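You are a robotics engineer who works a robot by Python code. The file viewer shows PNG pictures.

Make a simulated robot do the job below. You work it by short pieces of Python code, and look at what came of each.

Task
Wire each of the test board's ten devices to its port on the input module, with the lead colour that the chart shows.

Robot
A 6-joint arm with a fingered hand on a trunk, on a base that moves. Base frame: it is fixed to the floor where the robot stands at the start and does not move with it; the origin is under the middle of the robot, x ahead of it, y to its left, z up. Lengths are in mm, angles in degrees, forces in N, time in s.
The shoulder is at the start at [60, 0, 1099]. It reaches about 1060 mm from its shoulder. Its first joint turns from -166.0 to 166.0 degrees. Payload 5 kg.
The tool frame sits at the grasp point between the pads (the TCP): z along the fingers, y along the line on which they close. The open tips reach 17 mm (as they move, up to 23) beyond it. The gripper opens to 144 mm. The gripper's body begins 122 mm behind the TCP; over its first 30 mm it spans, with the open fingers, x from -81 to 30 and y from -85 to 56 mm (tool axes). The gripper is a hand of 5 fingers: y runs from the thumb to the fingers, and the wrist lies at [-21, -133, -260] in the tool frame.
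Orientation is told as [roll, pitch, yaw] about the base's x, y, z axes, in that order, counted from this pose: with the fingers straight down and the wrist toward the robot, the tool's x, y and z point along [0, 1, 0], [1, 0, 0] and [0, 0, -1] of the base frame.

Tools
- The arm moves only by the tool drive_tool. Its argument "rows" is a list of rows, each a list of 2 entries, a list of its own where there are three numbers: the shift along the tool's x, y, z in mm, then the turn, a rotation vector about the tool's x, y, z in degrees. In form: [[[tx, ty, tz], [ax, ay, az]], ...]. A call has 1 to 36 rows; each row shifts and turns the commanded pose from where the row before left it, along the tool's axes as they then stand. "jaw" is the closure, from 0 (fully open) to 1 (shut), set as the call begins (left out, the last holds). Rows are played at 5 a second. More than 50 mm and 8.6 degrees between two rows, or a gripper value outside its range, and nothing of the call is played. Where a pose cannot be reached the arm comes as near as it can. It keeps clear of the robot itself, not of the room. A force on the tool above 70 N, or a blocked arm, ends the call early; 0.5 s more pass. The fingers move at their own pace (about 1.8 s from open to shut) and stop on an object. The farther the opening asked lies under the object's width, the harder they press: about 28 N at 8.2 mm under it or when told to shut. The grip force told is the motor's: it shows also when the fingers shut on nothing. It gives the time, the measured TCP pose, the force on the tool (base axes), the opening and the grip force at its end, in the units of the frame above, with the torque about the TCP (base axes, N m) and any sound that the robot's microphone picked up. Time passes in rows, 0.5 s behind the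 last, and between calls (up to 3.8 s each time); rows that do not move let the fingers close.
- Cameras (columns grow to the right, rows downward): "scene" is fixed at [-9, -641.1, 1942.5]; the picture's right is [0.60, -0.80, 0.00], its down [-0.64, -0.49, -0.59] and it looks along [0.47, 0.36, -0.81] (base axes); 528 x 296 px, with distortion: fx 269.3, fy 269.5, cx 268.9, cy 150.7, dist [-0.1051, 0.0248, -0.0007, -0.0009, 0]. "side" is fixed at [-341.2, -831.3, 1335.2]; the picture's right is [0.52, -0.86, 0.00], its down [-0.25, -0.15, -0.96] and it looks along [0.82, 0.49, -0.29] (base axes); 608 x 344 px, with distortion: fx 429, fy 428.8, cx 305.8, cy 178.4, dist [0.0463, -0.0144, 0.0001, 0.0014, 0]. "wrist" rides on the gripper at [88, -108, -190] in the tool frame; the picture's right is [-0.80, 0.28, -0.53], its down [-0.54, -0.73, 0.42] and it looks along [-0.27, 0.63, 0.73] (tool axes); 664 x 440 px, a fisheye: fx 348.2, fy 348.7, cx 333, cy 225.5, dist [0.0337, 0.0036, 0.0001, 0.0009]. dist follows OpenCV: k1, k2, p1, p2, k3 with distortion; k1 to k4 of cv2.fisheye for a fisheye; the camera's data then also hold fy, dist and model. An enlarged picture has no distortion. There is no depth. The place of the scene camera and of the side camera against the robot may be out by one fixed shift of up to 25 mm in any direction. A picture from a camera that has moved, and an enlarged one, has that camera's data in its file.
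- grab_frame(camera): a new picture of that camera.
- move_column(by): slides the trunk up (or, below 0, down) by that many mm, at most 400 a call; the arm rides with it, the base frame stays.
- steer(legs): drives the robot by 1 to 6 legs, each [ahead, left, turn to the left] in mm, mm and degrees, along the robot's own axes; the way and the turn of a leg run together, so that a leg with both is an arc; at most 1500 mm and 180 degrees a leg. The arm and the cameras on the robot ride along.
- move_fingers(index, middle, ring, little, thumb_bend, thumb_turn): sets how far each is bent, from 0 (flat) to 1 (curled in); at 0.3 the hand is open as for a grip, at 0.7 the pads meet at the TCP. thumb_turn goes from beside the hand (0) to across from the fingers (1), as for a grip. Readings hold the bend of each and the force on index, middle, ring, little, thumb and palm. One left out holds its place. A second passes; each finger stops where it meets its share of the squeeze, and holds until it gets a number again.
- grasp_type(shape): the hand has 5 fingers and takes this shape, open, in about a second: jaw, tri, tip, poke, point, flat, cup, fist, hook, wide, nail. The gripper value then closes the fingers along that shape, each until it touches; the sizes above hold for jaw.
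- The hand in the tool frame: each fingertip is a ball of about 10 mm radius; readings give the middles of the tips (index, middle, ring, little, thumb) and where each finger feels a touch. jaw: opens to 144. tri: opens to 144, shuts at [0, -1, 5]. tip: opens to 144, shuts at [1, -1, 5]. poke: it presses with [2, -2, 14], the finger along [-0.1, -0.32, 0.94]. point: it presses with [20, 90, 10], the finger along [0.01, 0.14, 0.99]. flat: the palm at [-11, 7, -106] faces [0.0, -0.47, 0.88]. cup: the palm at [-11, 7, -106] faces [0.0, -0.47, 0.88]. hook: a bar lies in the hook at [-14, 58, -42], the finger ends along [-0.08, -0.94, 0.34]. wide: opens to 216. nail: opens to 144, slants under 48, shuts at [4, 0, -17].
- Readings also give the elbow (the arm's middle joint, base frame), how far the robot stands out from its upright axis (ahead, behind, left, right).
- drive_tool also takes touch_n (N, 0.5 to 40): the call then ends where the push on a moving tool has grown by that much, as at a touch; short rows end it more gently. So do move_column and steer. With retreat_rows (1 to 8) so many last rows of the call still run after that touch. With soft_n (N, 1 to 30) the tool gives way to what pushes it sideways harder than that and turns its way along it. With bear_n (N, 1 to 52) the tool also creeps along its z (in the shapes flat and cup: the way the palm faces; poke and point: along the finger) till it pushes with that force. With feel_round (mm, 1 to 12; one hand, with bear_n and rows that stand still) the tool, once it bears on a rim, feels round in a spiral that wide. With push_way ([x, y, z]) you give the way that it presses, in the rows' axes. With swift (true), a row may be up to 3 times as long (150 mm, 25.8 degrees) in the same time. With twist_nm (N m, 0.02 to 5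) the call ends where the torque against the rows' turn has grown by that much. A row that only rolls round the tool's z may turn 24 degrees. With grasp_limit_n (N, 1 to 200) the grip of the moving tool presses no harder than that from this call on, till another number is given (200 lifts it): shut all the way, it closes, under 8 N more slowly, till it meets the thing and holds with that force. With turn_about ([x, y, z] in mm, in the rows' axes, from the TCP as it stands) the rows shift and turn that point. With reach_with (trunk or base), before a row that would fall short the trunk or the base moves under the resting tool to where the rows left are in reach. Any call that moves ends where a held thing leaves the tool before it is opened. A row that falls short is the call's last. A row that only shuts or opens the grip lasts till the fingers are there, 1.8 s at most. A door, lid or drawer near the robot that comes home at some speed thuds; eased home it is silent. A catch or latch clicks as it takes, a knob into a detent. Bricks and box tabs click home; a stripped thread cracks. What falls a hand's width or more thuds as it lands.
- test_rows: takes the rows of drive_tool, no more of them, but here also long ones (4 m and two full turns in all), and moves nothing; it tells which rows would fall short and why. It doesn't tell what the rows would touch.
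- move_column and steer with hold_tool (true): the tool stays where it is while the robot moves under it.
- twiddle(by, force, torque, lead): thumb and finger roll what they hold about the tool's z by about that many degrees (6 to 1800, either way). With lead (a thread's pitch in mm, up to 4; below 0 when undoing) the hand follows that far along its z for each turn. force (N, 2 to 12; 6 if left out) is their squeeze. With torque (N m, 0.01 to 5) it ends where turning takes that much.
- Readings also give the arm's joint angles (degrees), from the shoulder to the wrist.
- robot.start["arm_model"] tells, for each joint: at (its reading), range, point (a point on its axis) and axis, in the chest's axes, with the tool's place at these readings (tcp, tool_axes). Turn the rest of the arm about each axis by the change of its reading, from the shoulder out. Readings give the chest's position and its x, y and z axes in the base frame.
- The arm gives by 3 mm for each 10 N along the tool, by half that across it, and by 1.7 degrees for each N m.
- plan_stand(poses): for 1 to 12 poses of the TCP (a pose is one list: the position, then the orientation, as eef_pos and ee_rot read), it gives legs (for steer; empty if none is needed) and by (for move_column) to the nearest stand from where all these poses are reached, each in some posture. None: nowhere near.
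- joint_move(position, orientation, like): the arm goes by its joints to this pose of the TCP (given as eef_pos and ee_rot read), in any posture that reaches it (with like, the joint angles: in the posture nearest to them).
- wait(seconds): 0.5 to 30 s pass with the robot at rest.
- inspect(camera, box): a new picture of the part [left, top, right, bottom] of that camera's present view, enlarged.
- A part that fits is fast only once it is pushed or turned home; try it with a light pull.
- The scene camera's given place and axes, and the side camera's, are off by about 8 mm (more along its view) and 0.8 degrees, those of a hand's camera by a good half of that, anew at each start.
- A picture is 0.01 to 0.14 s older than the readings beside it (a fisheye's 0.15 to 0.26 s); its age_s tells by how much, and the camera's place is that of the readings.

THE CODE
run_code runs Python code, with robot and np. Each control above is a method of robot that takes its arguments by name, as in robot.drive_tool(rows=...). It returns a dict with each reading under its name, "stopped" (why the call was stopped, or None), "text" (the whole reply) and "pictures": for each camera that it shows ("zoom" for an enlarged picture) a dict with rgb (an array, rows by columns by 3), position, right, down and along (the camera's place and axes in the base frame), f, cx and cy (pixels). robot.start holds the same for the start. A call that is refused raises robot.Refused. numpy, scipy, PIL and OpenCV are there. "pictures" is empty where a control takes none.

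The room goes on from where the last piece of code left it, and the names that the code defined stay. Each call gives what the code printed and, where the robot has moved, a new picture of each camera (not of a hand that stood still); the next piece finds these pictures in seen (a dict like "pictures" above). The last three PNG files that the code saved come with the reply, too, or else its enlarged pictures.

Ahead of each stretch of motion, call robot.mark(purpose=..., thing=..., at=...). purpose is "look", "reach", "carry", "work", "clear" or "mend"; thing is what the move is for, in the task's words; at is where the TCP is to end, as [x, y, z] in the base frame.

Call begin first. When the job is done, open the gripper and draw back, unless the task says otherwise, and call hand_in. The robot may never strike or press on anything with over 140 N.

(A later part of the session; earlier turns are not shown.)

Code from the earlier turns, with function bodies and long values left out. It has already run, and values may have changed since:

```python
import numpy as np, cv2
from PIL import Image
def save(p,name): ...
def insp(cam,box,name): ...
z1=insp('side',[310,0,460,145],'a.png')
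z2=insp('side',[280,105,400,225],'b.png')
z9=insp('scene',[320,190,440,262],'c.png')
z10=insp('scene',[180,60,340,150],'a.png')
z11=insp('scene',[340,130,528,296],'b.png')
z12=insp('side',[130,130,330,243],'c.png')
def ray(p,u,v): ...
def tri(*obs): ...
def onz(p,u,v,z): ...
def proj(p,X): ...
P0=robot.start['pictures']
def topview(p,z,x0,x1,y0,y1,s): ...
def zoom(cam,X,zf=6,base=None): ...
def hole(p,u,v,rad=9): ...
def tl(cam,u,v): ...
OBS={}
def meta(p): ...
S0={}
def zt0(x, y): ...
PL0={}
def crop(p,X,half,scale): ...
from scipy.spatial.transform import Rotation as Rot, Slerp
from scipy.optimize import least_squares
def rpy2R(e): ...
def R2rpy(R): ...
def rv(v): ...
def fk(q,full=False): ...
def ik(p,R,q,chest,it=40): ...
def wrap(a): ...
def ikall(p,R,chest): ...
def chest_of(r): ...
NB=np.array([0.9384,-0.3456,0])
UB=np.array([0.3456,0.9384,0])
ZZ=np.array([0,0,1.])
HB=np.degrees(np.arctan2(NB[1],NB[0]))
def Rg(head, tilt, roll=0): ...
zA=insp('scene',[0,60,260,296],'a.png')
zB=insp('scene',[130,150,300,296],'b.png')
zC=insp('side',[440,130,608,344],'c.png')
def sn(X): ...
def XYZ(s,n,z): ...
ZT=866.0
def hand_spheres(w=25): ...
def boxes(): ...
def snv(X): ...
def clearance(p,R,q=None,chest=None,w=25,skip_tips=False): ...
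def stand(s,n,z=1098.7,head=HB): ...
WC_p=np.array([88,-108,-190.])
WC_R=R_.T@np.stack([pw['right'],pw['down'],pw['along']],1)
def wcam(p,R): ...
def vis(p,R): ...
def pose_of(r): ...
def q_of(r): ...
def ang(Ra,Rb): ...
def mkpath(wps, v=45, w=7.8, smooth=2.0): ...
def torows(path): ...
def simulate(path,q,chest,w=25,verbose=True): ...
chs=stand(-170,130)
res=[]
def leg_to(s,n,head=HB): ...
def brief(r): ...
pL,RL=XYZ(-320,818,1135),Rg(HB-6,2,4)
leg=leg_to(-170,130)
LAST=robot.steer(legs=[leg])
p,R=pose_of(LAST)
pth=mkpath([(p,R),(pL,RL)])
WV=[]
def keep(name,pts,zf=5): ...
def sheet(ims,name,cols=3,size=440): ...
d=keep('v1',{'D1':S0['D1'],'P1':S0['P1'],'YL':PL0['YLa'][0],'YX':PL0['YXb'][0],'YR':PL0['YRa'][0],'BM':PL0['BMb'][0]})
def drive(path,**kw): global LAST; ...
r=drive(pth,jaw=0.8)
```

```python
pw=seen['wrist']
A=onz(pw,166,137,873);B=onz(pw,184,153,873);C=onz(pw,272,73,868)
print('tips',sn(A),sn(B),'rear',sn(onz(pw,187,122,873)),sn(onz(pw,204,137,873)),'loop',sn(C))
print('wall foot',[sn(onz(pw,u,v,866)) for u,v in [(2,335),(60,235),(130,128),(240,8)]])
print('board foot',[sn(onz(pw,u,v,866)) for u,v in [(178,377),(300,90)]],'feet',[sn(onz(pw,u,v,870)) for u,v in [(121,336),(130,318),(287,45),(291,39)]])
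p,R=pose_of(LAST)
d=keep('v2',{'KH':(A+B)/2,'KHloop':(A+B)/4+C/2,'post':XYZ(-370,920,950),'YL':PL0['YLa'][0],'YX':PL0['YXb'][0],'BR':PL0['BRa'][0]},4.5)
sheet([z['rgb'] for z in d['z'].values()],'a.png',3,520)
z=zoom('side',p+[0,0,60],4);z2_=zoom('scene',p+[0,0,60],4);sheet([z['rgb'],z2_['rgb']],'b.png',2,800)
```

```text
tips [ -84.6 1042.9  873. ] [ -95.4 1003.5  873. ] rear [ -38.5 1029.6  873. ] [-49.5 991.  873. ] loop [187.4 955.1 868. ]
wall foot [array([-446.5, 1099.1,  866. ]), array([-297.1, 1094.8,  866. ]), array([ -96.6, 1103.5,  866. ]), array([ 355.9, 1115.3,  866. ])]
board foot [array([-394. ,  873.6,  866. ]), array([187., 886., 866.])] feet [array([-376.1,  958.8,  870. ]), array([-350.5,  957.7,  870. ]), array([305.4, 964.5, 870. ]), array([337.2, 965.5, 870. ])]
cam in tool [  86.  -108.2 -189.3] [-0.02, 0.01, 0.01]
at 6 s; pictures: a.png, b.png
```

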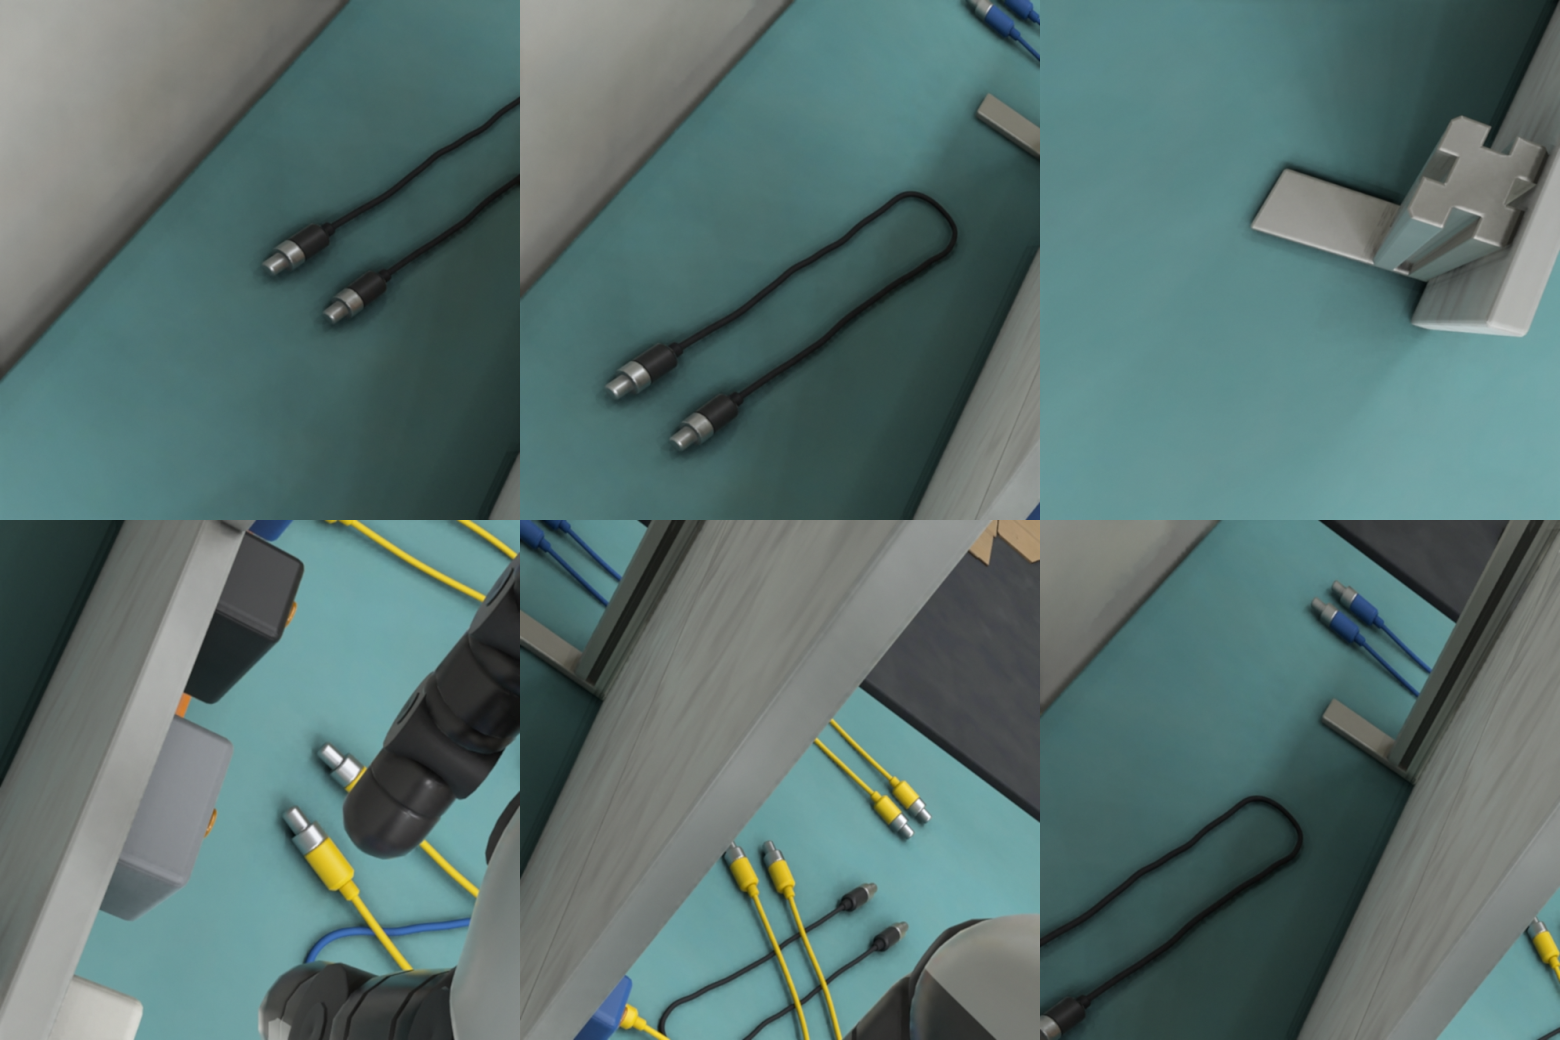

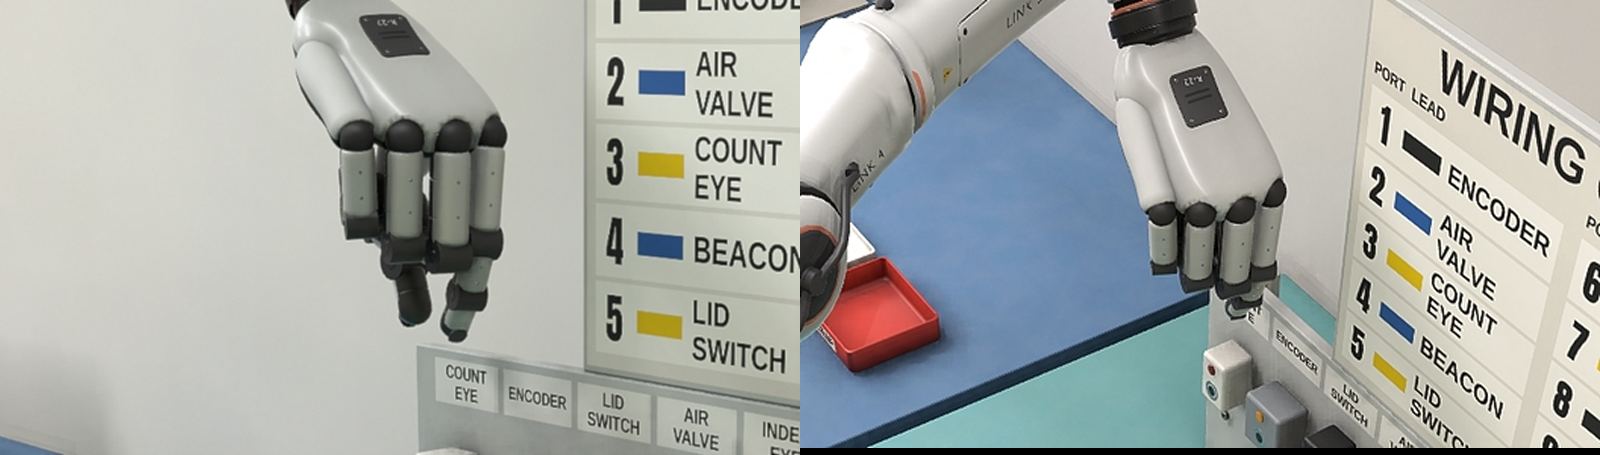

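```python
zs1=insp('side',[130,0,330,113],'a.png')
zs2=insp('side',[0,150,260,344],'b.png')
zs3=insp('scene',[195,0,320,100],'c.png')
for n in 'abc':
    im=Image.open(n+'.png');im.resize((im.width*2,im.height*2),Image.LANCZOS).save(n+'.png')
q=q_of(LAST);ch=chest_of(LAST);pts=fk(q,True)[2]@ch[1].T+ch[0]
print(snv(pts));print(proj(zs1,pts)*2);print(proj(zs3,pts)*2)
print('fk err',fk(q)[0]@ch[1].T+ch[0]-np.array(LAST['eef_pos']))
print((pts-zs1['position'])@zs1['along'],(pts-zs3['position'])@zs3['along'])
```

```text
a.png (346, 608, 3) {'position': array([-341.2, -831.3, 1335.2]), 'right': array([ 0.5, -0.9,  0. ]), 'down': array([-0.2, -0.1, -1. ]), 'along': array([ 0.8,  0.5, -0.3]), 'f': 1311.7, 'cx': 534.0, 'cy': 542.9, 'age_s': 0.122}
b.png (346, 608, 3) {'position': array([-341.2, -831.3, 1335.2]), 'right': array([ 0.5, -0.9,  0. ]), 'down': array([-0.2, -0.1, -1. ]), 'along': array([ 0.8,  0.5, -0.3]), 'f': 768.2, 'cx': 561.6, 'cy': 50.8, 'age_s': 0.122}
c.png (296, 528, 3) {'position': array([  -9. , -641.1, 1942.5]), 'right': array([ 0.6, -0.8,  0. ]), 'down': array([-0.6, -0.5, -0.6]), 'along': array([ 0.5,  0.4, -0.8]), 'f': 754.6, 'cx': 297.1, 'cy': 438.6, 'age_s': 0.09}
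[[-169.6  191.7  927.4]
 [-169.6  192.  1099. ]
 [-272.6  427.4 1345.4]
 [-324.4  545.9 1390.7]
 [-436.   801.2 1403.8]
 [-398.   799.4 1345.1]]
[[-125.2 1396.1]
 [-185.9  964.4]
 [ 262.   267. ]
 [ 457.3  166.1]
 [ 792.2  161.5]
 [ 830.9  273.2]]
[[  67.5 1028.1]
 [  -2.6  900.1]
 [ 176.1  402.5]
 [ 297.1  242.1]
 [ 540.1   50.2]
 [ 566.6  151.4]]
fk err [-0.5 -1.7  1. ]
[1012.4  963.  1109.4 1205.9 1438.2 1425.7] [1172.2 1033.8  961.2  988.2 1114.5 1142.5]
at 6 s; pictures: a.png, b.png, c.png
```

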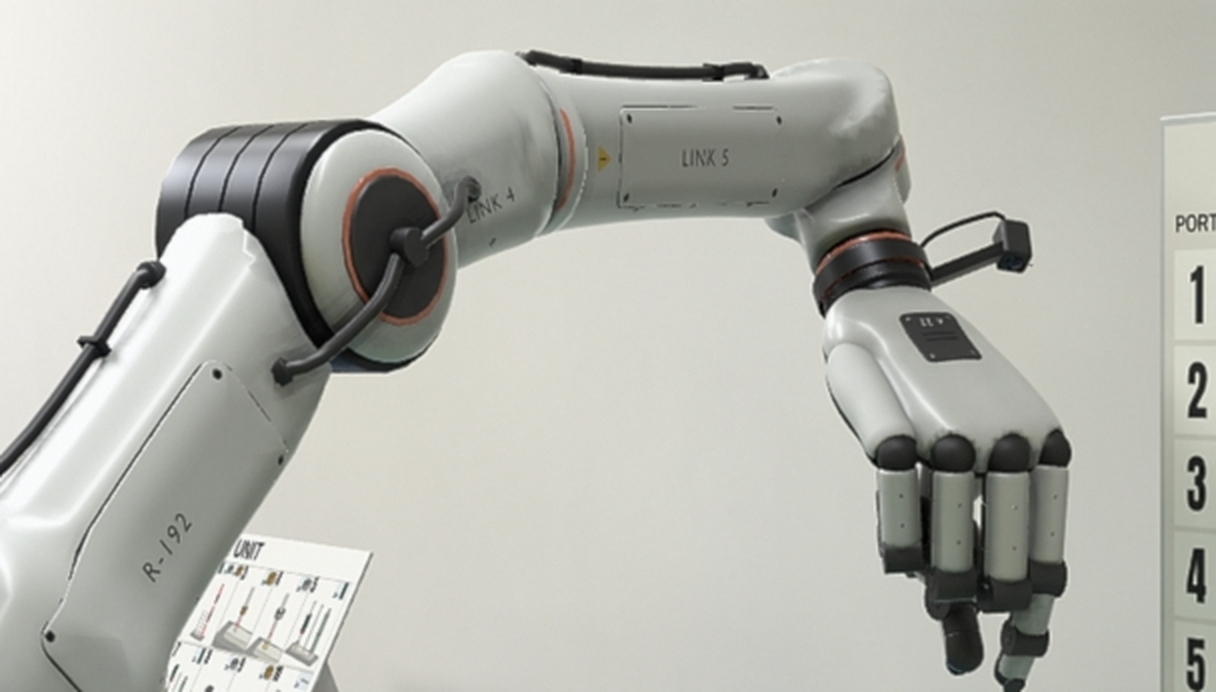

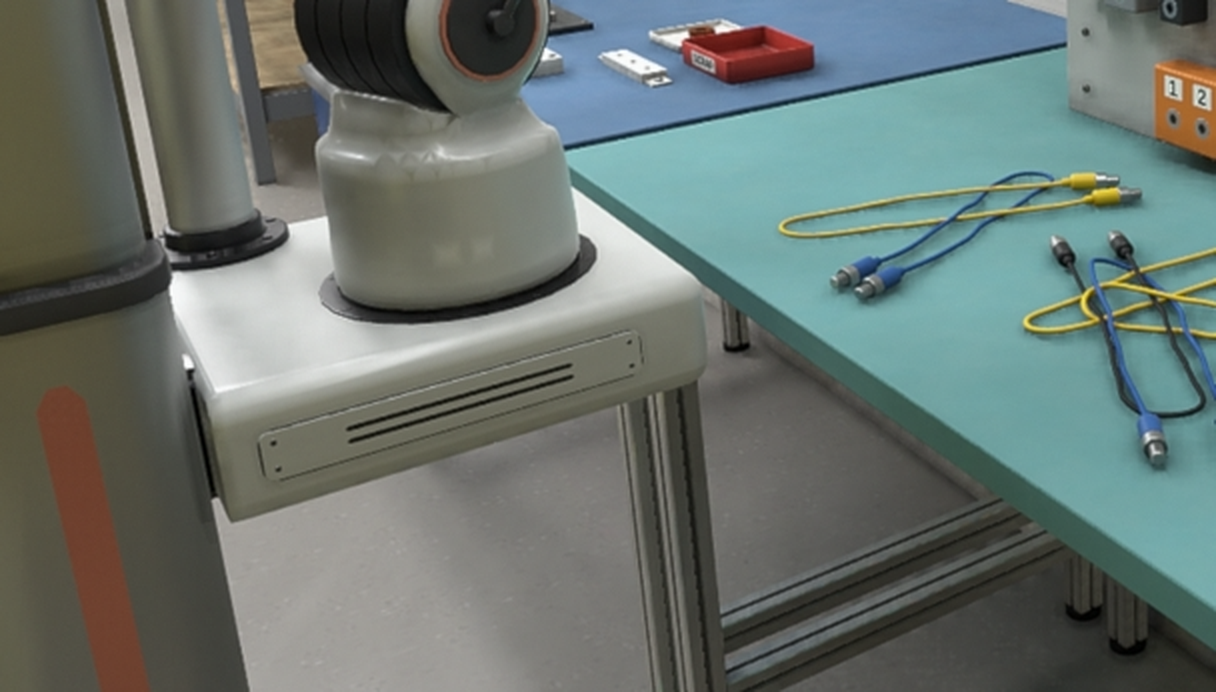

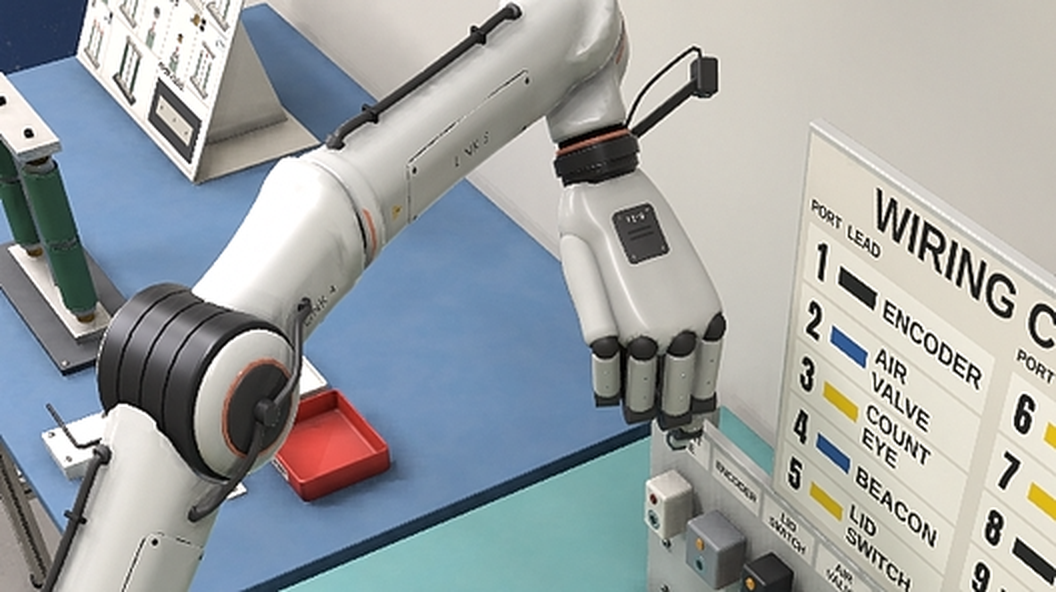

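```python
for i in range(2):
    g=robot.grab_frame(camera='wrist');print(g.keys(),g['pictures']['wrist']['position'].tolist(),g['pictures']['wrist']['along'].tolist())
print(seen['wrist']['position'].tolist(),seen['wrist']['along'].tolist(),LAST['eef_pos'],LAST['ee_rot'])
def ons(p,u,v,s):
    o,d=ray(p,u,v);return o+d*(s-sn(o)[0])/(-(d@UB))
print('leg feet',sn(onz(zB,578/2,133/2,0)),sn(onz(zB,552/2,98/2,0)))
print('back legs',sn(onz(zs2,1127/2,648/2,0)),sn(onz(zs2,1083/2,613/2,0)))
for s in (-540,): print('bar',sn(ons(zs2,730/2,680/2,s)),sn(ons(zs2,1040/2,545/2,s)),'leg',sn(ons(zs2,665/2,500/2,s)),sn(ons(zs2,707/2,500/2,s)))
sc=zoom('scene',XYZ(-100,150,800),2.2);save(sc,'a.png')
for nm,(u,v) in {'plat top FR':(700,280),'plat bot FR':(703,378),'plat top RR':(215,395),'plat bot RR':(232,520),'column front':(165,260),'col low':(245,690)}.items(): print(nm,sn(ons(zs2,u/2,v/2,-40)))
```

```text
dict_keys(['stopped', 'text', 'taken', 'pictures']) [975.9, 19.8, 1334.2] [-0.4688, -0.4085, -0.7832]
dict_keys(['stopped', 'text', 'taken', 'pictures']) [975.9, 19.8, 1334.2] [-0.4688, -0.4085, -0.7832]
[975.9, 19.8, 1334.2] [-0.4688, -0.4085, -0.7832] [863.2, -29.9, 1134.8] [2.1, 4.0, -116.3]
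leg feet [-547.4  489.7    0. ] [-655.6  481.7    0. ]
back legs [-562.3 1102.7    0. ] [-663.4 1103.4    0. ]
bar [-540.   524.7  238.1] [-540.   943.7  238.3] leg [-540.   472.3  482.3] [-540.   516.8  465.3]
plat top FR [-40.  327.1 936.9]
plat bot FR [-40.  323.4 868.1]
plat top RR [-40.   51.7 944.6]
plat bot RR [-40.   48.6 869.2]
column front [ -40.    41.  1025.7]
col low [-40.   39.3 763. ]
at 6 s; pictures: a.png
```

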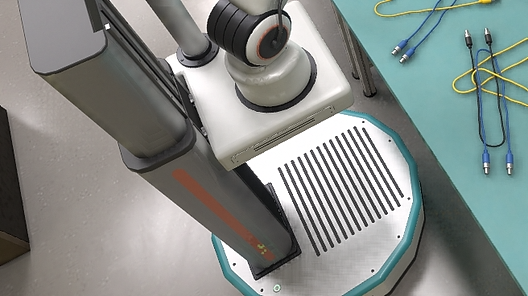

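```python
from scipy.ndimage import map_coordinates
from scipy.optimize import minimize
SEG=[(0.8,12,4.5),(12,22,7.5),(22,42,7.5),(44,51,3.5)]   # from the tip backwards: start, end, radius
def contour(T,a,cam):
    a=a/np.linalg.norm(a);v=cam-(T-25*a);vp=v-(v@a)*a;e1=vp/np.linalg.norm(vp);e2=np.cross(a,e1)
    P=[];D=[];W=[]
    for s0,s1,r in SEG:
        for s in np.arange(s0+0.7,s1-0.3,1.3):
            for sg in(1,-1): P.append(T-s*a+sg*r*e2);D.append(a);W.append(1.0)
    for s,r in [(0.3,4.2),(12,7.5),(22,7.5),(43,6.8),(51.6,3.2)]:
        for t in np.linspace(0,2*np.pi,int(r*4.5),endpoint=False):
            nrm=np.cos(t)*e1+np.sin(t)*e2;P.append(T-s*a+r*nrm);D.append(np.cross(a,nrm));W.append(1.0)
    P=np.array(P);D=np.array(D);W=np.array(W)
    ray_=cam-P;ray_/=np.linalg.norm(ray_,axis=1)[:,None]
    ts=np.arange(1.0,40,1.0);X=P[:,None]+ts[None,:,None]*ray_[:,None]-T
    s=-(X@a);rr=np.linalg.norm(X+s[...,None]*a,axis=2)
    rad=np.where(s<0.3,0,np.where(s<12,4.5,np.where(s<42.5,7.5,np.where(s<44,6,np.where(s<52,3.5,0)))))
    ok=~(rr<rad-0.35).any(1)
    B=np.stack([a,e1,e2],1)
    return (P[ok]-T)@B,D[ok]@B
def place(L,T,a,cam):
    a=a/np.linalg.norm(a);v=cam-(T-25*a);vp=v-(v@a)*a;e1=vp/np.linalg.norm(vp);B=np.stack([a,e1,np.cross(a,e1)],1)
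    return T+L[0]@B.T,L[1]@B.T
def grads(p,sig):
    im=np.sqrt(p['rgb'].astype(np.float32)/255);im=cv2.GaussianBlur(im,(0,0),sig)
    return cv2.Sobel(im,cv2.CV_32F,1,0,ksize=3)*sig/8,cv2.Sobel(im,cv2.CV_32F,0,1,ksize=3)*sig/8
def escore(p,G_,L,T,a,mask=None):
    P,D=place(L,T,a,np.array(p['position']));uv=proj(p,P);d=proj(p,P+0.2*D)-uv;d/=np.linalg.norm(d,axis=1)[:,None]+1e-9
    u=uv[:,0].astype(np.float32)[None];v=uv[:,1].astype(np.float32)[None]
    H,W=G_[0].shape[:2];u0=np.clip(uv[:,0],0,W-1.001);v0=np.clip(uv[:,1],0,H-1.001);i=u0.astype(int);j=v0.astype(int);fu=(u0-i)[:,None];fv=(v0-j)[:,None]
    bl=lambda A:A[j,i]*(1-fu)*(1-fv)+A[j,i+1]*fu*(1-fv)+A[j+1,i]*(1-fu)*fv+A[j+1,i+1]*fu*fv
    gx,gy=bl(G_[0]),bl(G_[1])
    g=np.linalg.norm(gx*d[:,1:2]-gy*d[:,0:1],axis=1)-0.7*np.linalg.norm(gx*d[:,0:1]+gy*d[:,1:2],axis=1)
    return np.tanh(np.maximum(g,0)/0.06).mean()
def hv(h,el=0): return np.array([np.cos(np.radians(h))*np.cos(np.radians(el)),np.sin(np.radians(h))*np.cos(np.radians(el)),np.sin(np.radians(el))])
def head(a): return np.degrees(np.arctan2(a[1],a[0]))
def fit_flat(pics,T,a,rng_=4,hr=6,freez=False):
    # plug lying flat: fit centre x,y (and z) and heading
    C=T-25*a;h=head(a);sc=[p['f']/((C-p['position'])@p['along']) for p in pics]
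    Ls=[contour(T,a,np.array(p['position'])) for p in pics]
    def f(x,Gs):
        aa=hv(h+x[2]*3,x[4]*3 if len(x)>4 else 0);TT=C+[x[0],x[1],x[3] if len(x)>3 else 0]+25*aa
        return -np.mean([escore(p,g,L,TT,aa) for p,g,L in zip(pics,Gs,Ls)])
    Gs=[grads(p,max(1.0,0.8*s)) for p,s in zip(pics,sc)]
    g=np.arange(-rng_,rng_+.1,1.5)
    x=min(([i,j,k/3] for i in g for j in g for k in np.arange(-hr,hr+.1,6)),key=lambda x:f(x,Gs))
    x=np.r_[x,[0]*int(freez)]
    for sg in(0.6,0.25):
        Gs=[grads(p,max(0.8,sg*s)) for p,s in zip(pics,sc)]
        r=minimize(f,x,args=(Gs,),method='Nelder-Mead',options=dict(initial_simplex=np.vstack([x,x+np.eye(len(x))*sg*1.3]),xatol=0.02,fatol=1e-5));x=r.x
    aa=hv(h+x[2]*3,x[4]*3 if len(x)>4 else 0);return C+[x[0],x[1],x[3] if len(x)>3 else 0]+25*aa,aa,-r.fun
def overlay(p,T,a,half=38,size=300):
    C=T-25*a;s=p['f']/((C-p['position'])@p['along']);c=crop(p,C,half*s,size/(2*half*s));im=np.ascontiguousarray(c['rgb'])
    cam=np.array(p['position']);P,_=place(contour(T,a,cam),T,a,cam)
    for u,v in proj(c,P): cv2.circle(im,(int(round(u*8)),int(round(v*8))),6,(255,0,0),-1,cv2.LINE_AA,3)
    return im
import time;t0=time.time()
FZ={};ims=[];PLF={}
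for k,(T,a) in PL0.items():
    ps_=[zoom('scene',T-25*a),zoom('side',T-25*a)];FZ[k]=ps_
    T1,a1,s1=fit_flat(ps_[:1],T,a,3)
    T1,a1,s1=fit_flat(ps_,T1,a1,0,0,True);PLF[k]=(T1,a1)
    print(k,sn(T1),round(head(a1)-HB,1),round(s1,2));ims+=[overlay(p,T1,a1,size=240) for p in ps_]
sheet(ims,'a.png',6,240);print(time.time()-t0)
```

```text
YLa [-163.1  771.   870. ] -32.7 0.5
YLb [-125.   764.3  870.1] -19.7 0.48
BLa [-120.5  459.4  869.5] 199.1 0.4
BLb [-90.8 463.2 870.4] 199.5 0.45
KAa [-82.2 642.2 872.3] 63.3 0.5
KAb [-62.1 684.  874. ] 64.2 0.5
YMa [ 15.7 835.7 874.8] -1.2 0.57
YMb [ 57.5 835.2 875.8] -0.5 0.58
YXa [270.5 767.4 876.6] -49.2 0.56
YXb [294.5 735.5 875.3] -53.0 0.52
BMa [238.4 481.  876. ] -119.6 0.42
BMb [264.4 518.  877.1] -125.3 0.44
KBa [307.4 594.3 878.4] -118.5 0.57
KBb [327.6 630.2 878.6] -119.3 0.57
YRa [423.7 599.6 880.6] 157.6 0.56
YRb [462.1 582.8 881.5] 157.4 0.55
BRa [ 465.3 1035.4  880.2] -7.2 0.29
BRb [ 506.4 1030.2  880.2] -6.8 0.28
37.50451135635376
at 6 s; pictures: a.png
```

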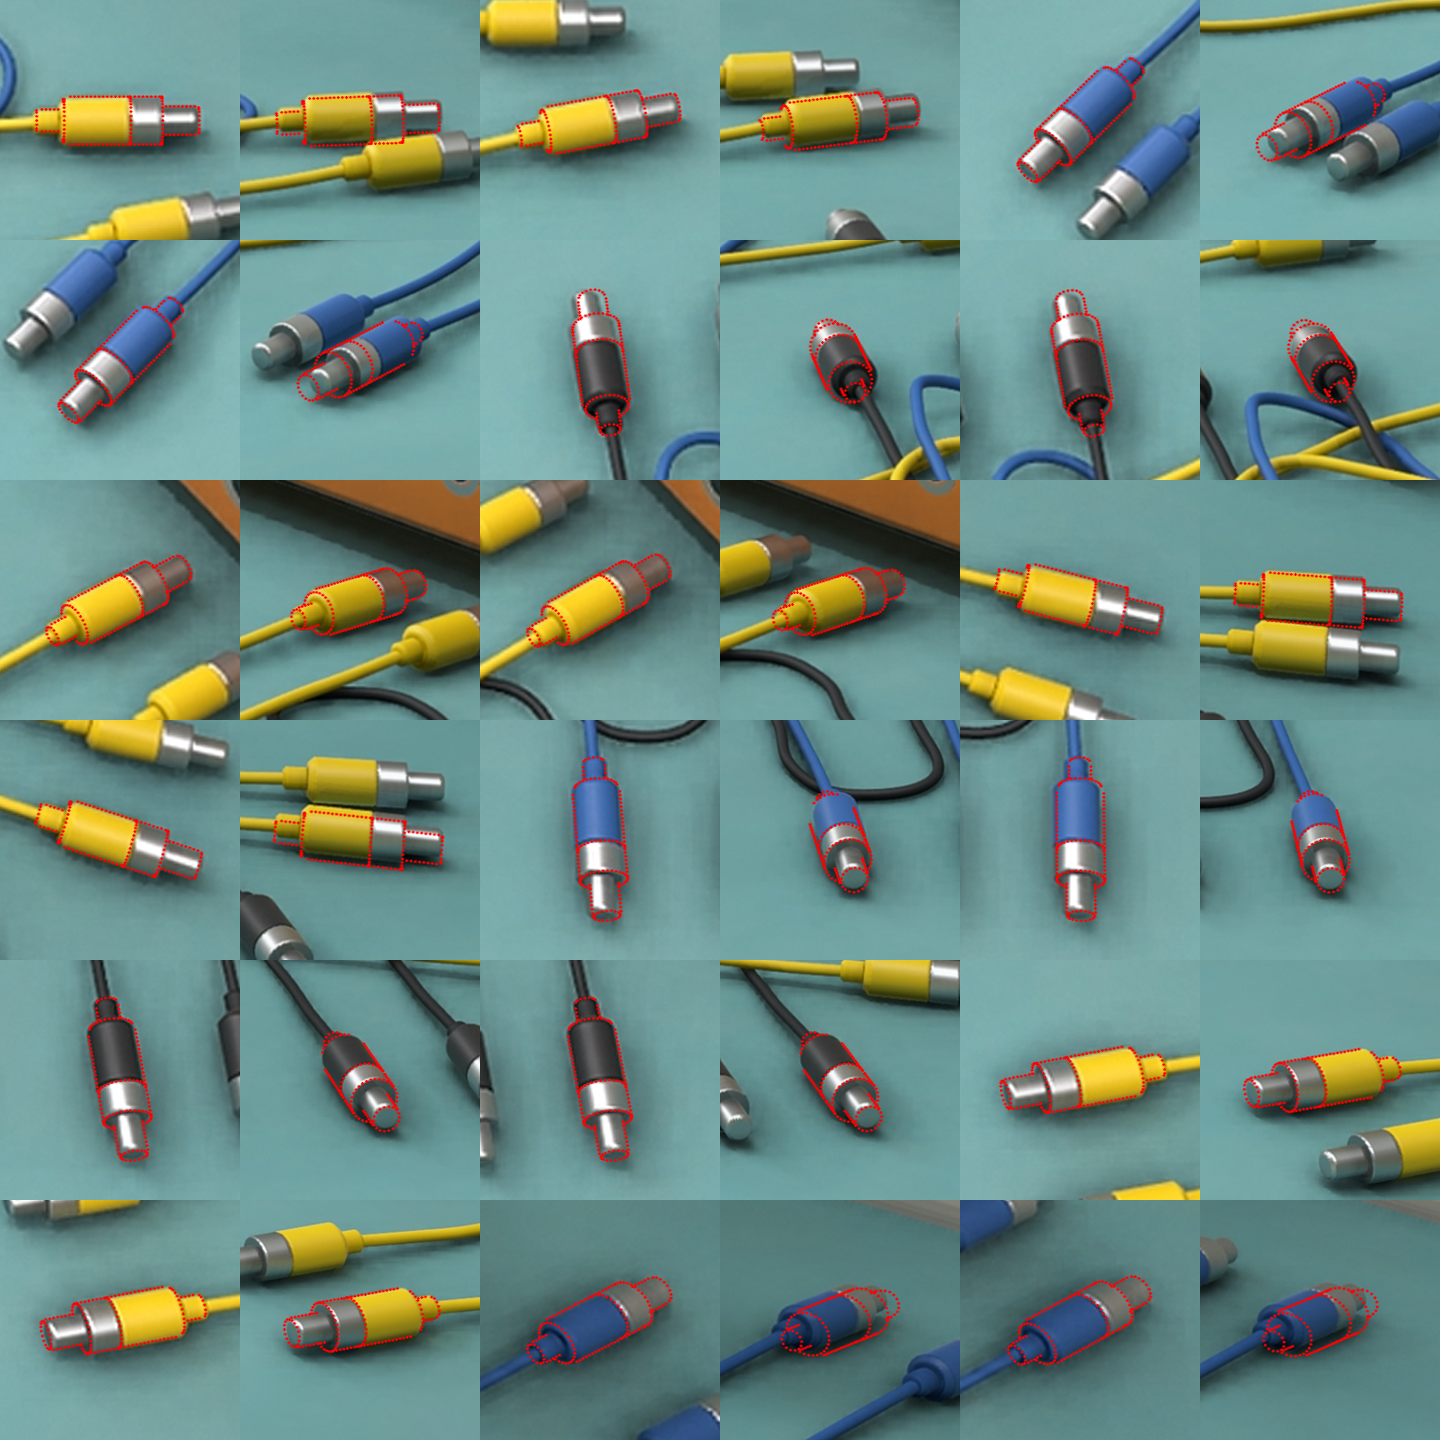

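```python
def fit2d(p,T,a,rng_=3,step=1.2):
    C=T-25*a;cam=np.array(p['position']);s=p['f']/((C-cam)@p['along']);L=contour(T,a,cam)
    v=(C-cam)/np.linalg.norm(C-cam);e1=np.cross(p['down'],v);e1/=np.linalg.norm(e1);e2=np.cross(v,e1)
    f=lambda x,G_:-escore(p,G_,L,T+x[0]*e1+x[1]*e2,a)
    G_=grads(p,max(1,0.6*s));g=np.arange(-rng_,rng_+.1,step)
    x=np.array(min(([i,j] for i in g for j in g),key=lambda x:f(x,G_)))
    for sg in (0.5,0.25):
        G_=grads(p,max(0.8,sg*s));r=minimize(f,x,args=(G_,),method='Nelder-Mead',options=dict(initial_simplex=np.vstack([x,x+np.eye(2)*sg]),xatol=0.02,fatol=1e-5));x=r.x
    T1=T+x[0]*e1+x[1]*e2;return T1,proj(p,T1-25*a)[0],-r.fun,x
for k,(T,a) in PLF.items():
    for cam,p in zip(('scene','side'),FZ[k]):
        T1,uv,s,x=fit2d(p,T,a,2.4);OBS.setdefault(k,[]).append((cam,meta(p),*uv))
ims=[];WOB=[]
for vi,zn,ks in [(0,'YL',['YLa']),(0,'YX',['YXa','YXb','KBa','KBb','YRa','YRb','BMb']),(1,'YL',['YLa']),(1,'YX',['YXa','YXb','KBa','KBb','YRa','YRb']),(1,'BR',['BRa','BRb'])]:
    p=WV[vi]['z'][zn]
    for k in ks:
        T,a=PLF[k];T1,uv,s,x=fit2d(p,T,a,18,2);print(vi,k,x,round(s,2));ims.append(overlay(p,T1,a,size=240));WOB.append((k,vi,p,uv))
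sheet(ims,'a.png',6,240)
```

```text
0 YLa [-17.3   4.5] 0.28
0 YXa [-17.9  -1.2] 0.24
0 YXb [-16.   -0.1] 0.23
0 KBa [-12.9 -18.3] 0.32
0 KBb [-17.2  17.9] 0.2
0 YRa [-11.9  -5.5] 0.34
0 YRb [ 18.5 -18.2] 0.13
0 BMb [-18.4  17.9] 0.17
1 YLa [ 7.7 15.9] 0.48
1 YXa [-7.6 17.2] 0.27
1 YXb [-6.  16.2] 0.33
1 KBa [-16.9  13.7] 0.19
1 KBb [-15.5  13. ] 0.2
1 YRa [ 2.9 15.2] 0.4
1 YRb [-16.1  16.3] 0.32
1 BRa [14.3 15.5] 0.34
1 BRb [-14.2 -10. ] 0.2
at 6 s; pictures: a.png
```

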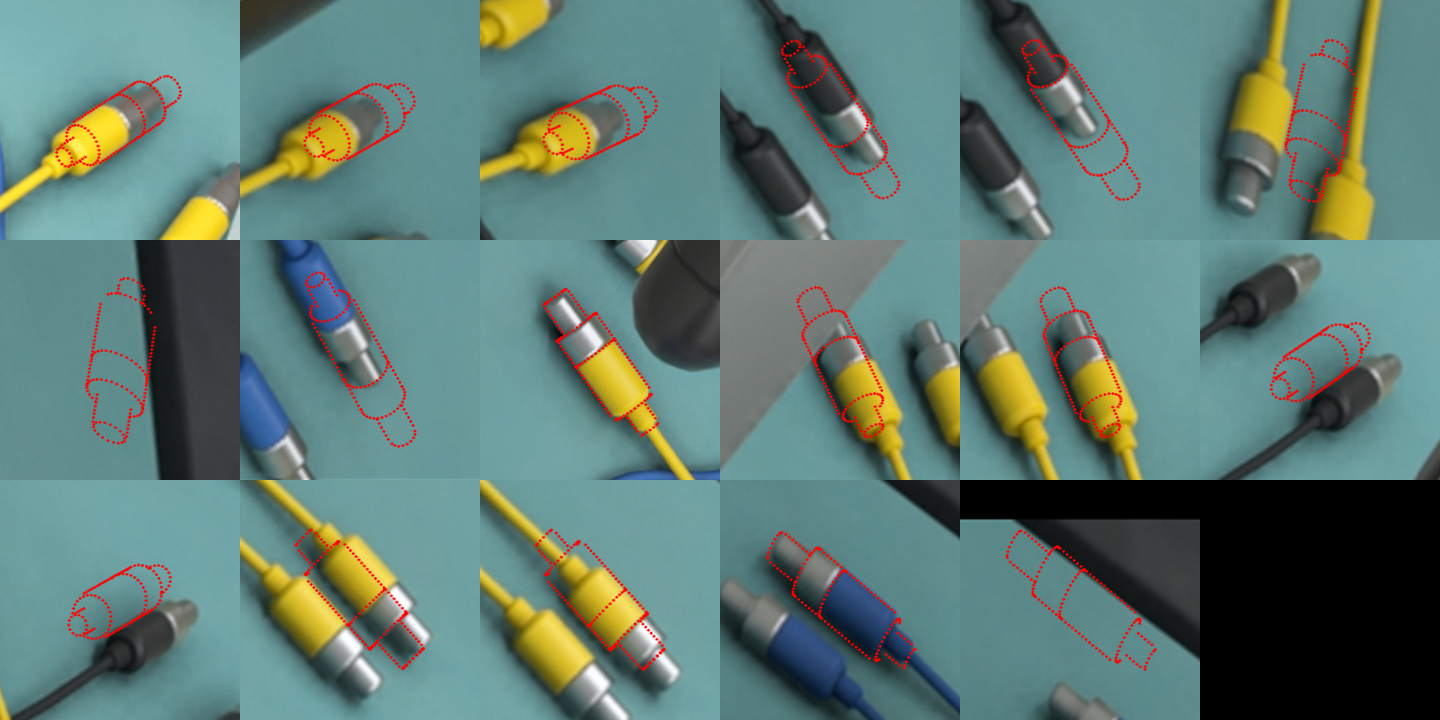

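```python
def seed(p,T,a,u,v):
    o,d=ray(p,u,v);C=T-25*a;return o+d*((C-o)@d)+25*a
ims=[];WOB=[]
for vi,zn,off,sc_,ks in [(0,'YL',(880,0),440,{'YLa':(1046,237)}),(0,'YX',(0,440),440,{'YXa':(137,597),'YXb':(151,635),'KBa':(154,753),'KBb':(168,721),'YRa':(247,784),'YRb':(272,814),'BMb':(118,818)}),
   (1,'YL',(0,520),520,{'YLa':(320,852)}),(1,'YX',(520,520),520,{'YXa':(741,868),'YXb':(777,868),'KBa':(890,937),'KBb':(858,897),'YRa':(893,816),'YRb':(912,799)}),(1,'BR',(1040,520),520,{'BRa':(1336,619),'BRb':(1355,600)})]:
    p=WV[vi]['z'][zn];k_=p['rgb'].shape[1]/sc_
    for k,(u,v) in ks.items():
        T,a=PLF[k];T1,uv,s,x=fit2d(p,seed(p,T,a,(u-off[0])*k_,(v-off[1])*k_),a,4.8);print(vi,k,x,round(s,2));ims.append(overlay(p,T1,a,size=240));WOB.append((k,vi,meta(p),uv))
for k,zn,(u,v) in [('D1','D1',(186,242)),('P1','P1',(622-440,228)),('P2','P1',(663-440,256))]:
    p=WV[0]['z'][zn];k_=p['rgb'].shape[1]/440;h=hole(p,u*k_,v*k_,6);print(k,h,u*k_,v*k_);WOB.append((k,0,meta(p),np.array(h[:2])))
sheet(ims,'a.png',6,240)
# fingertip close-ups in all three cameras at the present pose
p,R=pose_of(LAST);ft=np.array(LAST['fingertips'])@R.T+p
FT=[zoom('wrist',p+R@[0,0,5],5,WV[1]['base']),zoom('side',p),zoom('scene',p)]
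ims=[]
for z in FT:
    s=z['f']/((p-z['position'])@z['along']);c=crop(z,p,50*s,500/(100*s));im=np.ascontiguousarray(c['rgb'])
    for X in ft[[0,4]]:
        u,v=proj(c,X)[0];cv2.circle(im,(int(u),int(v)),int(10*c['f']/((X-z['position'])@z['along'])),(255,0,0),1)
    ims.append(im)
sheet(ims,'b.png',3,500)
```

```text
0 YLa [-0.2  1.2] 0.51
0 YXa [-2.5  1.3] 0.56
0 YXb [-2.7  0.1] 0.59
0 KBa [-2.4 -2.6] 0.52
0 KBb [-2.2 -1.8] 0.52
0 YRa [-0.2  1.1] 0.55
0 YRb [-1.   1.6] 0.54
0 BMb [1.2 1.1] 0.42
1 YLa [ 0.3 -0.3] 0.45
1 YXa [-0.4 -0.7] 0.49
1 YXb [1.2 1.1] 0.56
1 KBa [-0.7 -0.5] 0.56
1 KBb [-0.4 -0.1] 0.55
1 YRa [-0.8 -0.3] 0.45
1 YRb [-1.1  0.8] 0.43
1 BRa [ 3.1 -1. ] 0.38
1 BRb [1.7 2.8] 0.35
D1 (np.float64(280.12692307692305), np.float64(365.1115384615385), 260) 280.6909090909091 365.2
P1 (np.float64(275.19875776397515), np.float64(344.62111801242236), 161) 274.6545454545454 344.07272727272726
P2 (np.float64(337.5741935483871), np.float64(386.1483870967742), 155) 336.5272727272727 386.3272727272727
at 6 s; pictures: a.png, b.png
```

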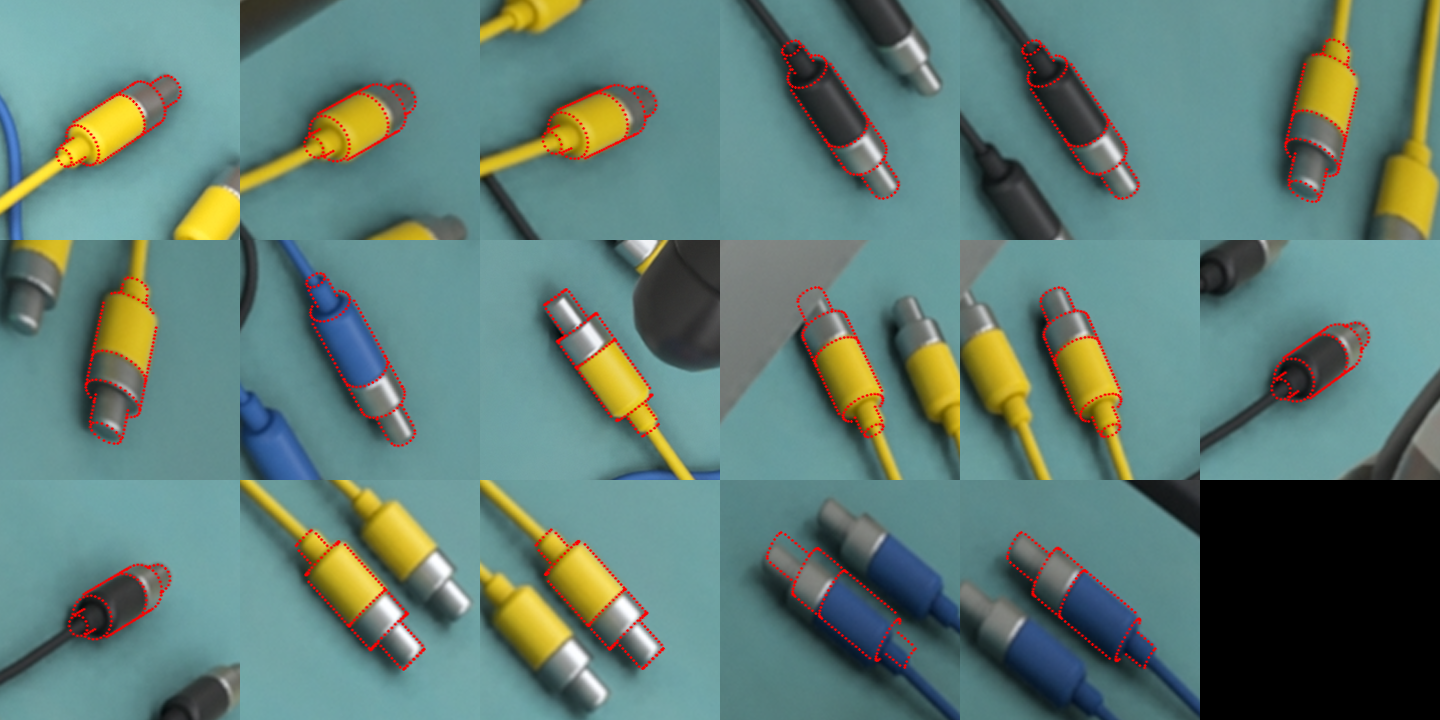

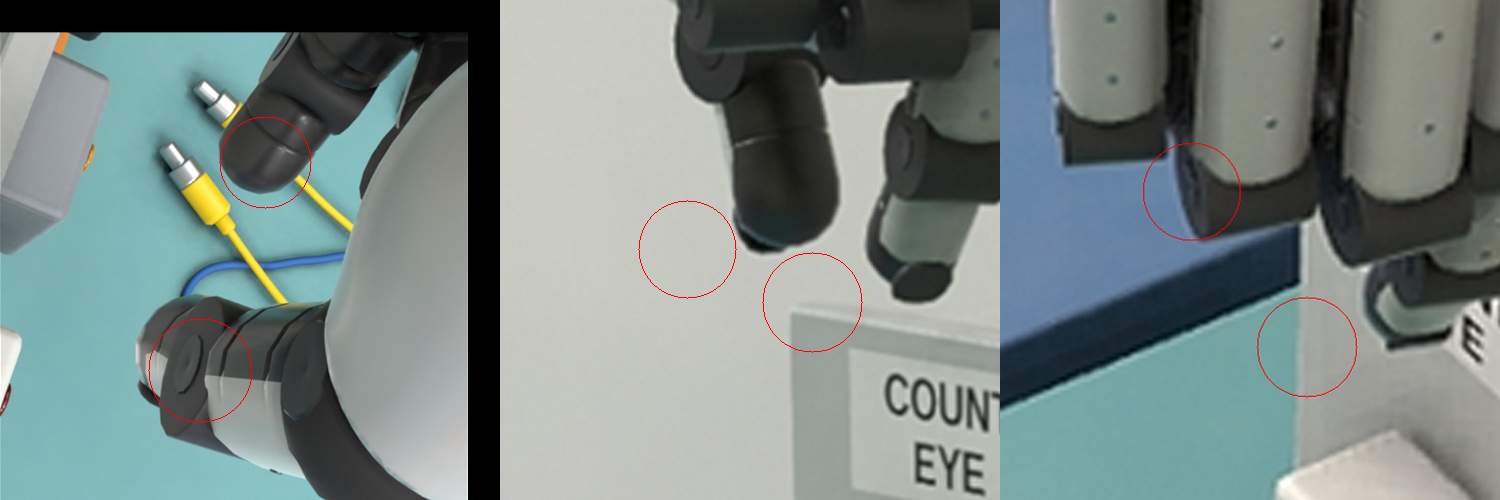

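```python
KNOWN=[]  # (cam, view index, meta, uv, 3D point, sigma mm)
for z,cam,lst in zip(FT,('wrist','side','scene'),([(0,264,149,0.7),(4,187,349,1.2)],[(4,285,198,1.0),(0,414,248,1.5)],[(0,413,299,1.5)])):
    s=z['f']/((p-z['position'])@z['along']);c=crop(z,p,50*s,500/(100*s))
    for i,u,v,sg in lst: KNOWN.append((cam,1,meta(c),np.array([u,v],float),ft[i].copy(),sg))
SOCK=['P%d'%i for i in range(1,11)]+['D%d'%i for i in range(1,11)]
def sockpos(k,b):
    n=hv(b[3]);u=np.array([-n[1],n[0],0]);i=int(k[1:])-5.5
    return b[:3]-u*i*40 if k[0]=='P' else b[:3]-u*(i*b[5]+b[7])+ZZ*b[4]+n*b[6]
def corr(p,dp,dr,local=False,dv=None):
    q=dict(p);M=np.stack([p['right'],p['down'],p['along']],1)
    q['position']=np.array(p['position'],float)+(M@dp if local else dp);M=M@rv(dr)
    if dv is not None:
        q['position']=q['position']+dv[:3];M=rv(dv[3:])@M
    q['right'],q['down'],q['along']=M.T;return q
def run_ba(verbose=True):
    global CAL,BOARD,ZP,LM
    plugs=[k for k in OBS if k not in SOCK];nv=len(WV)
    def unpack(x):
        c={'scene':(x[0:3],x[3:6]),'side':(x[6:9],x[9:12]),'wrist':(x[12:15],x[15:18])};b=x[18:26];zp=x[26];sh=x[27:30]
        L={k:np.r_[x[30+2*i:32+2*i],zp] for i,k in enumerate(plugs)}
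        for k in SOCK:L[k]=sockpos(k,b)
        return c,b,zp,sh,L,x[30+2*len(plugs):].reshape(nv,6)
    def e(p,X,uv):
        d=X-p['position'];z=d@p['along'];return np.array([d@p['right']-(uv[0]-p['cx'])/p['f']*z,d@p['down']-(uv[1]-p['cy'])/p['f']*z])
    def res(x,show=False):
        c,b,zp,sh,L,dv=unpack(x);r=[];nm=[]
        for k,os_ in OBS.items():
            for cam,p,u,v in os_: r.append(e(corr(p,*c[cam]),L[k],(u,v))/(0.25 if k in SOCK else 0.5));nm.append((k,cam))
        for k,vi,p,uv in WOB:
            d=np.linalg.norm(L[k]-p['position']);r.append(e(corr(p,*c['wrist'],True,dv[vi]),L[k],uv)/((0.15+d/3000) if k in SOCK else 0.25+d/1200));nm.append((k,vi))
        for cam,vi,p,uv,X,sg in KNOWN: r.append(e(corr(p,*c[cam],cam=='wrist'),X,uv)/sg);nm.append(('known',cam))
        if show:
            for n_,r_ in zip(nm,r):
                if np.abs(r_).max()>2.2: print('  ',n_,r_)
        pri=[(c['scene'][0]-sh)/6,(c['side'][0]-sh)/6,sh/14,c['scene'][1]/0.6,c['side'][1]/0.6,c['wrist'][0]/3,c['wrist'][1]/0.35,(dv/[.7,.7,.7,.1,.1,.1]).ravel(),[(b[5]-74)/0.3,b[6]/1,b[7]/1]]
        return np.concatenate(r+pri)
    x0=np.r_[np.zeros(18),778.3,-340.3,912,HB,104,74,0,0,874,0,0,0,np.concatenate([(PLF[k][0]-25*PLF[k][1])[:2] for k in plugs]),np.zeros(6*nv)]
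    s=least_squares(res,x0,loss='soft_l1',f_scale=1.5,x_scale='jac');CAL,BOARD,ZP,sh,LM,dv=unpack(s.x)
    sd=np.sqrt(np.diag(np.linalg.inv(s.jac.T@s.jac)))
    if verbose:
        r=res(s.x,True);print('rms',np.sqrt((r**2).mean()).round(2))
        for k in CAL: print(k,CAL[k][0],CAL[k][1].round(2).tolist())
        print('board',BOARD.round(2).tolist(),'sd',sd[18:26].round(2).tolist());print('plug z',ZP.round(1),sd[26].round(1),'wrist sd',sd[12:18].round(2).tolist());print(dv.round(2).tolist())
run_ba()
print(sn(BOARD[:3]))
```

```text
rms 0.51
scene [ -9.3   3.9 -13.7] [0.19, -0.54, 0.06]
side [-20.    4.2 -15.1] [0.22, -0.33, 0.55]
wrist [ 0.7  0.4 -8.5] [-0.29, 0.04, 0.08]
board [767.79, -323.15, 895.62, -19.69, 105.12, 73.99, 0.13, -0.06] sd [1.68, 0.91, 0.81, 0.2, 0.19, 0.05, 0.28, 0.2]
plug z 857.9 0.8 wrist sd [1.01, 0.98, 1.56, 0.15, 0.14, 0.17]
[[0.01, -0.16, 0.29, 0.02, -0.04, -0.09], [0.2, 0.07, 0.01, 0.05, 0.02, 0.06]]
[-12.5 832.2 895.6]
at 6 s; pictures: none, as the robot has not moved
```

```python
def setframe():
    global HB,NB,UB,S_OFF,NF,ZT
    HB=BOARD[3];NB=hv(HB);UB=np.array([-NB[1],NB[0],0]);S_OFF=BOARD[:3]@UB;NF=BOARD[:3]@NB;ZT=ZP-7.5
setframe()
def sn(X): X=np.array(X,float);return np.array([S_OFF-X@UB,X@NB,X[2]])
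def XYZ(s,n,z): return (S_OFF-s)*UB+n*NB+z*ZZ
def snv(X): X=np.atleast_2d(X);return np.stack([S_OFF-X@UB,X@NB,X[:,2]],1)
def camname(p):
    for k in ('scene','side'):
        if np.linalg.norm(np.array(p['position'])-P0[k]['position'])<1: return k
    return 'wrist'
def cc(p): k=camname(p);return corr(p,*CAL[k],k=='wrist')
print('face n',NF,'ZT',ZT)
for nm,o in {'board TL':((z2,159,27),(z10,327,14)),'board BR':((zC,778/2,388/2),(z9,240,48)),'board BL':((z2,162,215),(z10,325,135)),
  'chart TR':((z1,440,20),(zA,969/2,57/2)),'chart TL':((zs1,1162/2,118/2),(zs3,809/2,122/2)),'table back R':((zC,1216/2,395/2),(z11,348,136)),'table front L':((z10,33,168),(z12,49,193))}.items():
    X,e=tri(*[(cc(p),u,v) for p,u,v in o]);print(nm,sn(X),e)
w2=cc(WV[1]['base'])
print('wall foot',[sn(onz(w2,u,v,ZT)) for u,v in [(2,335),(60,235),(130,128),(240,8)]])
k_=664/520;zk=cc(WV[1]['z']['KH']);zp_=cc(WV[1]['z']['post']);zl=cc(WV[1]['z']['KHloop']);zbr=cc(WV[1]['z']['BR'])
print('wall foot z',[sn(onz(zk,u*k_,v*k_,ZT)) for u,v in [(0,383),(350,2)]])
print('post top',[sn(onz(zp_,(u-1040)*k_,v*k_,1095)) for u,v in [(1460,116),(1407,213),(1505,245)]],'board top corner',[sn(onz(zp_,(u-1040)*k_,v*k_,1100)) for u,v in [(1525,335),(1490,330)]],'board foot',sn(onz(zp_,(1414-1040)*k_,326*k_,ZT)))
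print('foot',[sn(onz(zp_,(u-1040)*k_,v*k_,ZT+4)) for u,v in [(1284,168),(1252,227)]])
print('loop',sn(onz(zl,(940-520)*k_,203*k_,ZT+2)))
print('leg feet',sn(onz(cc(zB),578/2,133/2,0)),'front edge',[sn(onz(cc(zB),u/2,v/2,ZT)) for u,v in [(527,0),(918,590)]])
ims=[];KH={}
for k,(t,r_) in {'KHa':((266,269),(332,226)),'KHb':((326,317),(389,275))}.items():
    T=onz(zk,t[0]*k_,t[1]*k_,ZP);a=T-onz(zk,r_[0]*k_,r_[1]*k_,ZP);a/=np.linalg.norm(a)
    T,a,s=fit_flat([zk],T,a,3);KH[k]=(T,a);print(k,sn(T),head(a)-HB,s);ims.append(overlay(zk,T,a))
sheet(ims,'a.png',2,300)
zz=cc(zoom('wrist',XYZ(-215,885,1150),3,WV[1]['base']));save(zz,'b.png')
```

```text
face n 831.77262124393 ZT 850.4167132805255
board TL [-390.9  869.7 1098.7] [0.9, 0.9]
board BR [389.7 867.6 853.8] [1.1, 1.1]
board BL [-380.9  862.9  855.8] [1.1, 1.1]
chart TR [ 214.2  872.  1409.2] [0.5, 0.5]
chart TL [-214.4  868.1 1409.7] [0.6, 0.6]
table back R [ 600.1 1108.4  850.5] [1.0, 1.0]
table front L [-595.9  396.9  850.6] [0.8, 0.8]
wall foot [array([-439.2, 1113.3,  850.4]), array([-282.8, 1106.5,  850.4]), array([ -73.4, 1112.5,  850.4]), array([ 396.9, 1117.9,  850.4])]
wall foot z [array([-190.9, 1113.9,  850.4]), array([ 177.6, 1112.9,  850.4])]
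post top [array([-341.3,  907.8, 1095. ]), array([-369.5,  908.9, 1095. ]), array([-369.6,  881.7, 1095. ])] board top corner [array([-389.2,  868.3, 1100. ]), array([-390.3,  877.4, 1100. ])] board foot [-390.   876.1  850.4]
foot [array([-339.6,  967.2,  854.4]), array([-368.7,  965.8,  854.4])]
loop [224.7 954.5 852.4]
leg feet [-549.8  468.1    0. ] front edge [array([-272.6,  384.1,  850.4]), array([533.6, 389.8, 850.4])]
KHa [ -65.5 1049.9  857.9] 74.86786774267438 0.43203568796445824
KHb [ -76.4 1009.4  857.9] 75.01696667919468 0.41893829681918565
at 6 s; pictures: a.png, b.png
```

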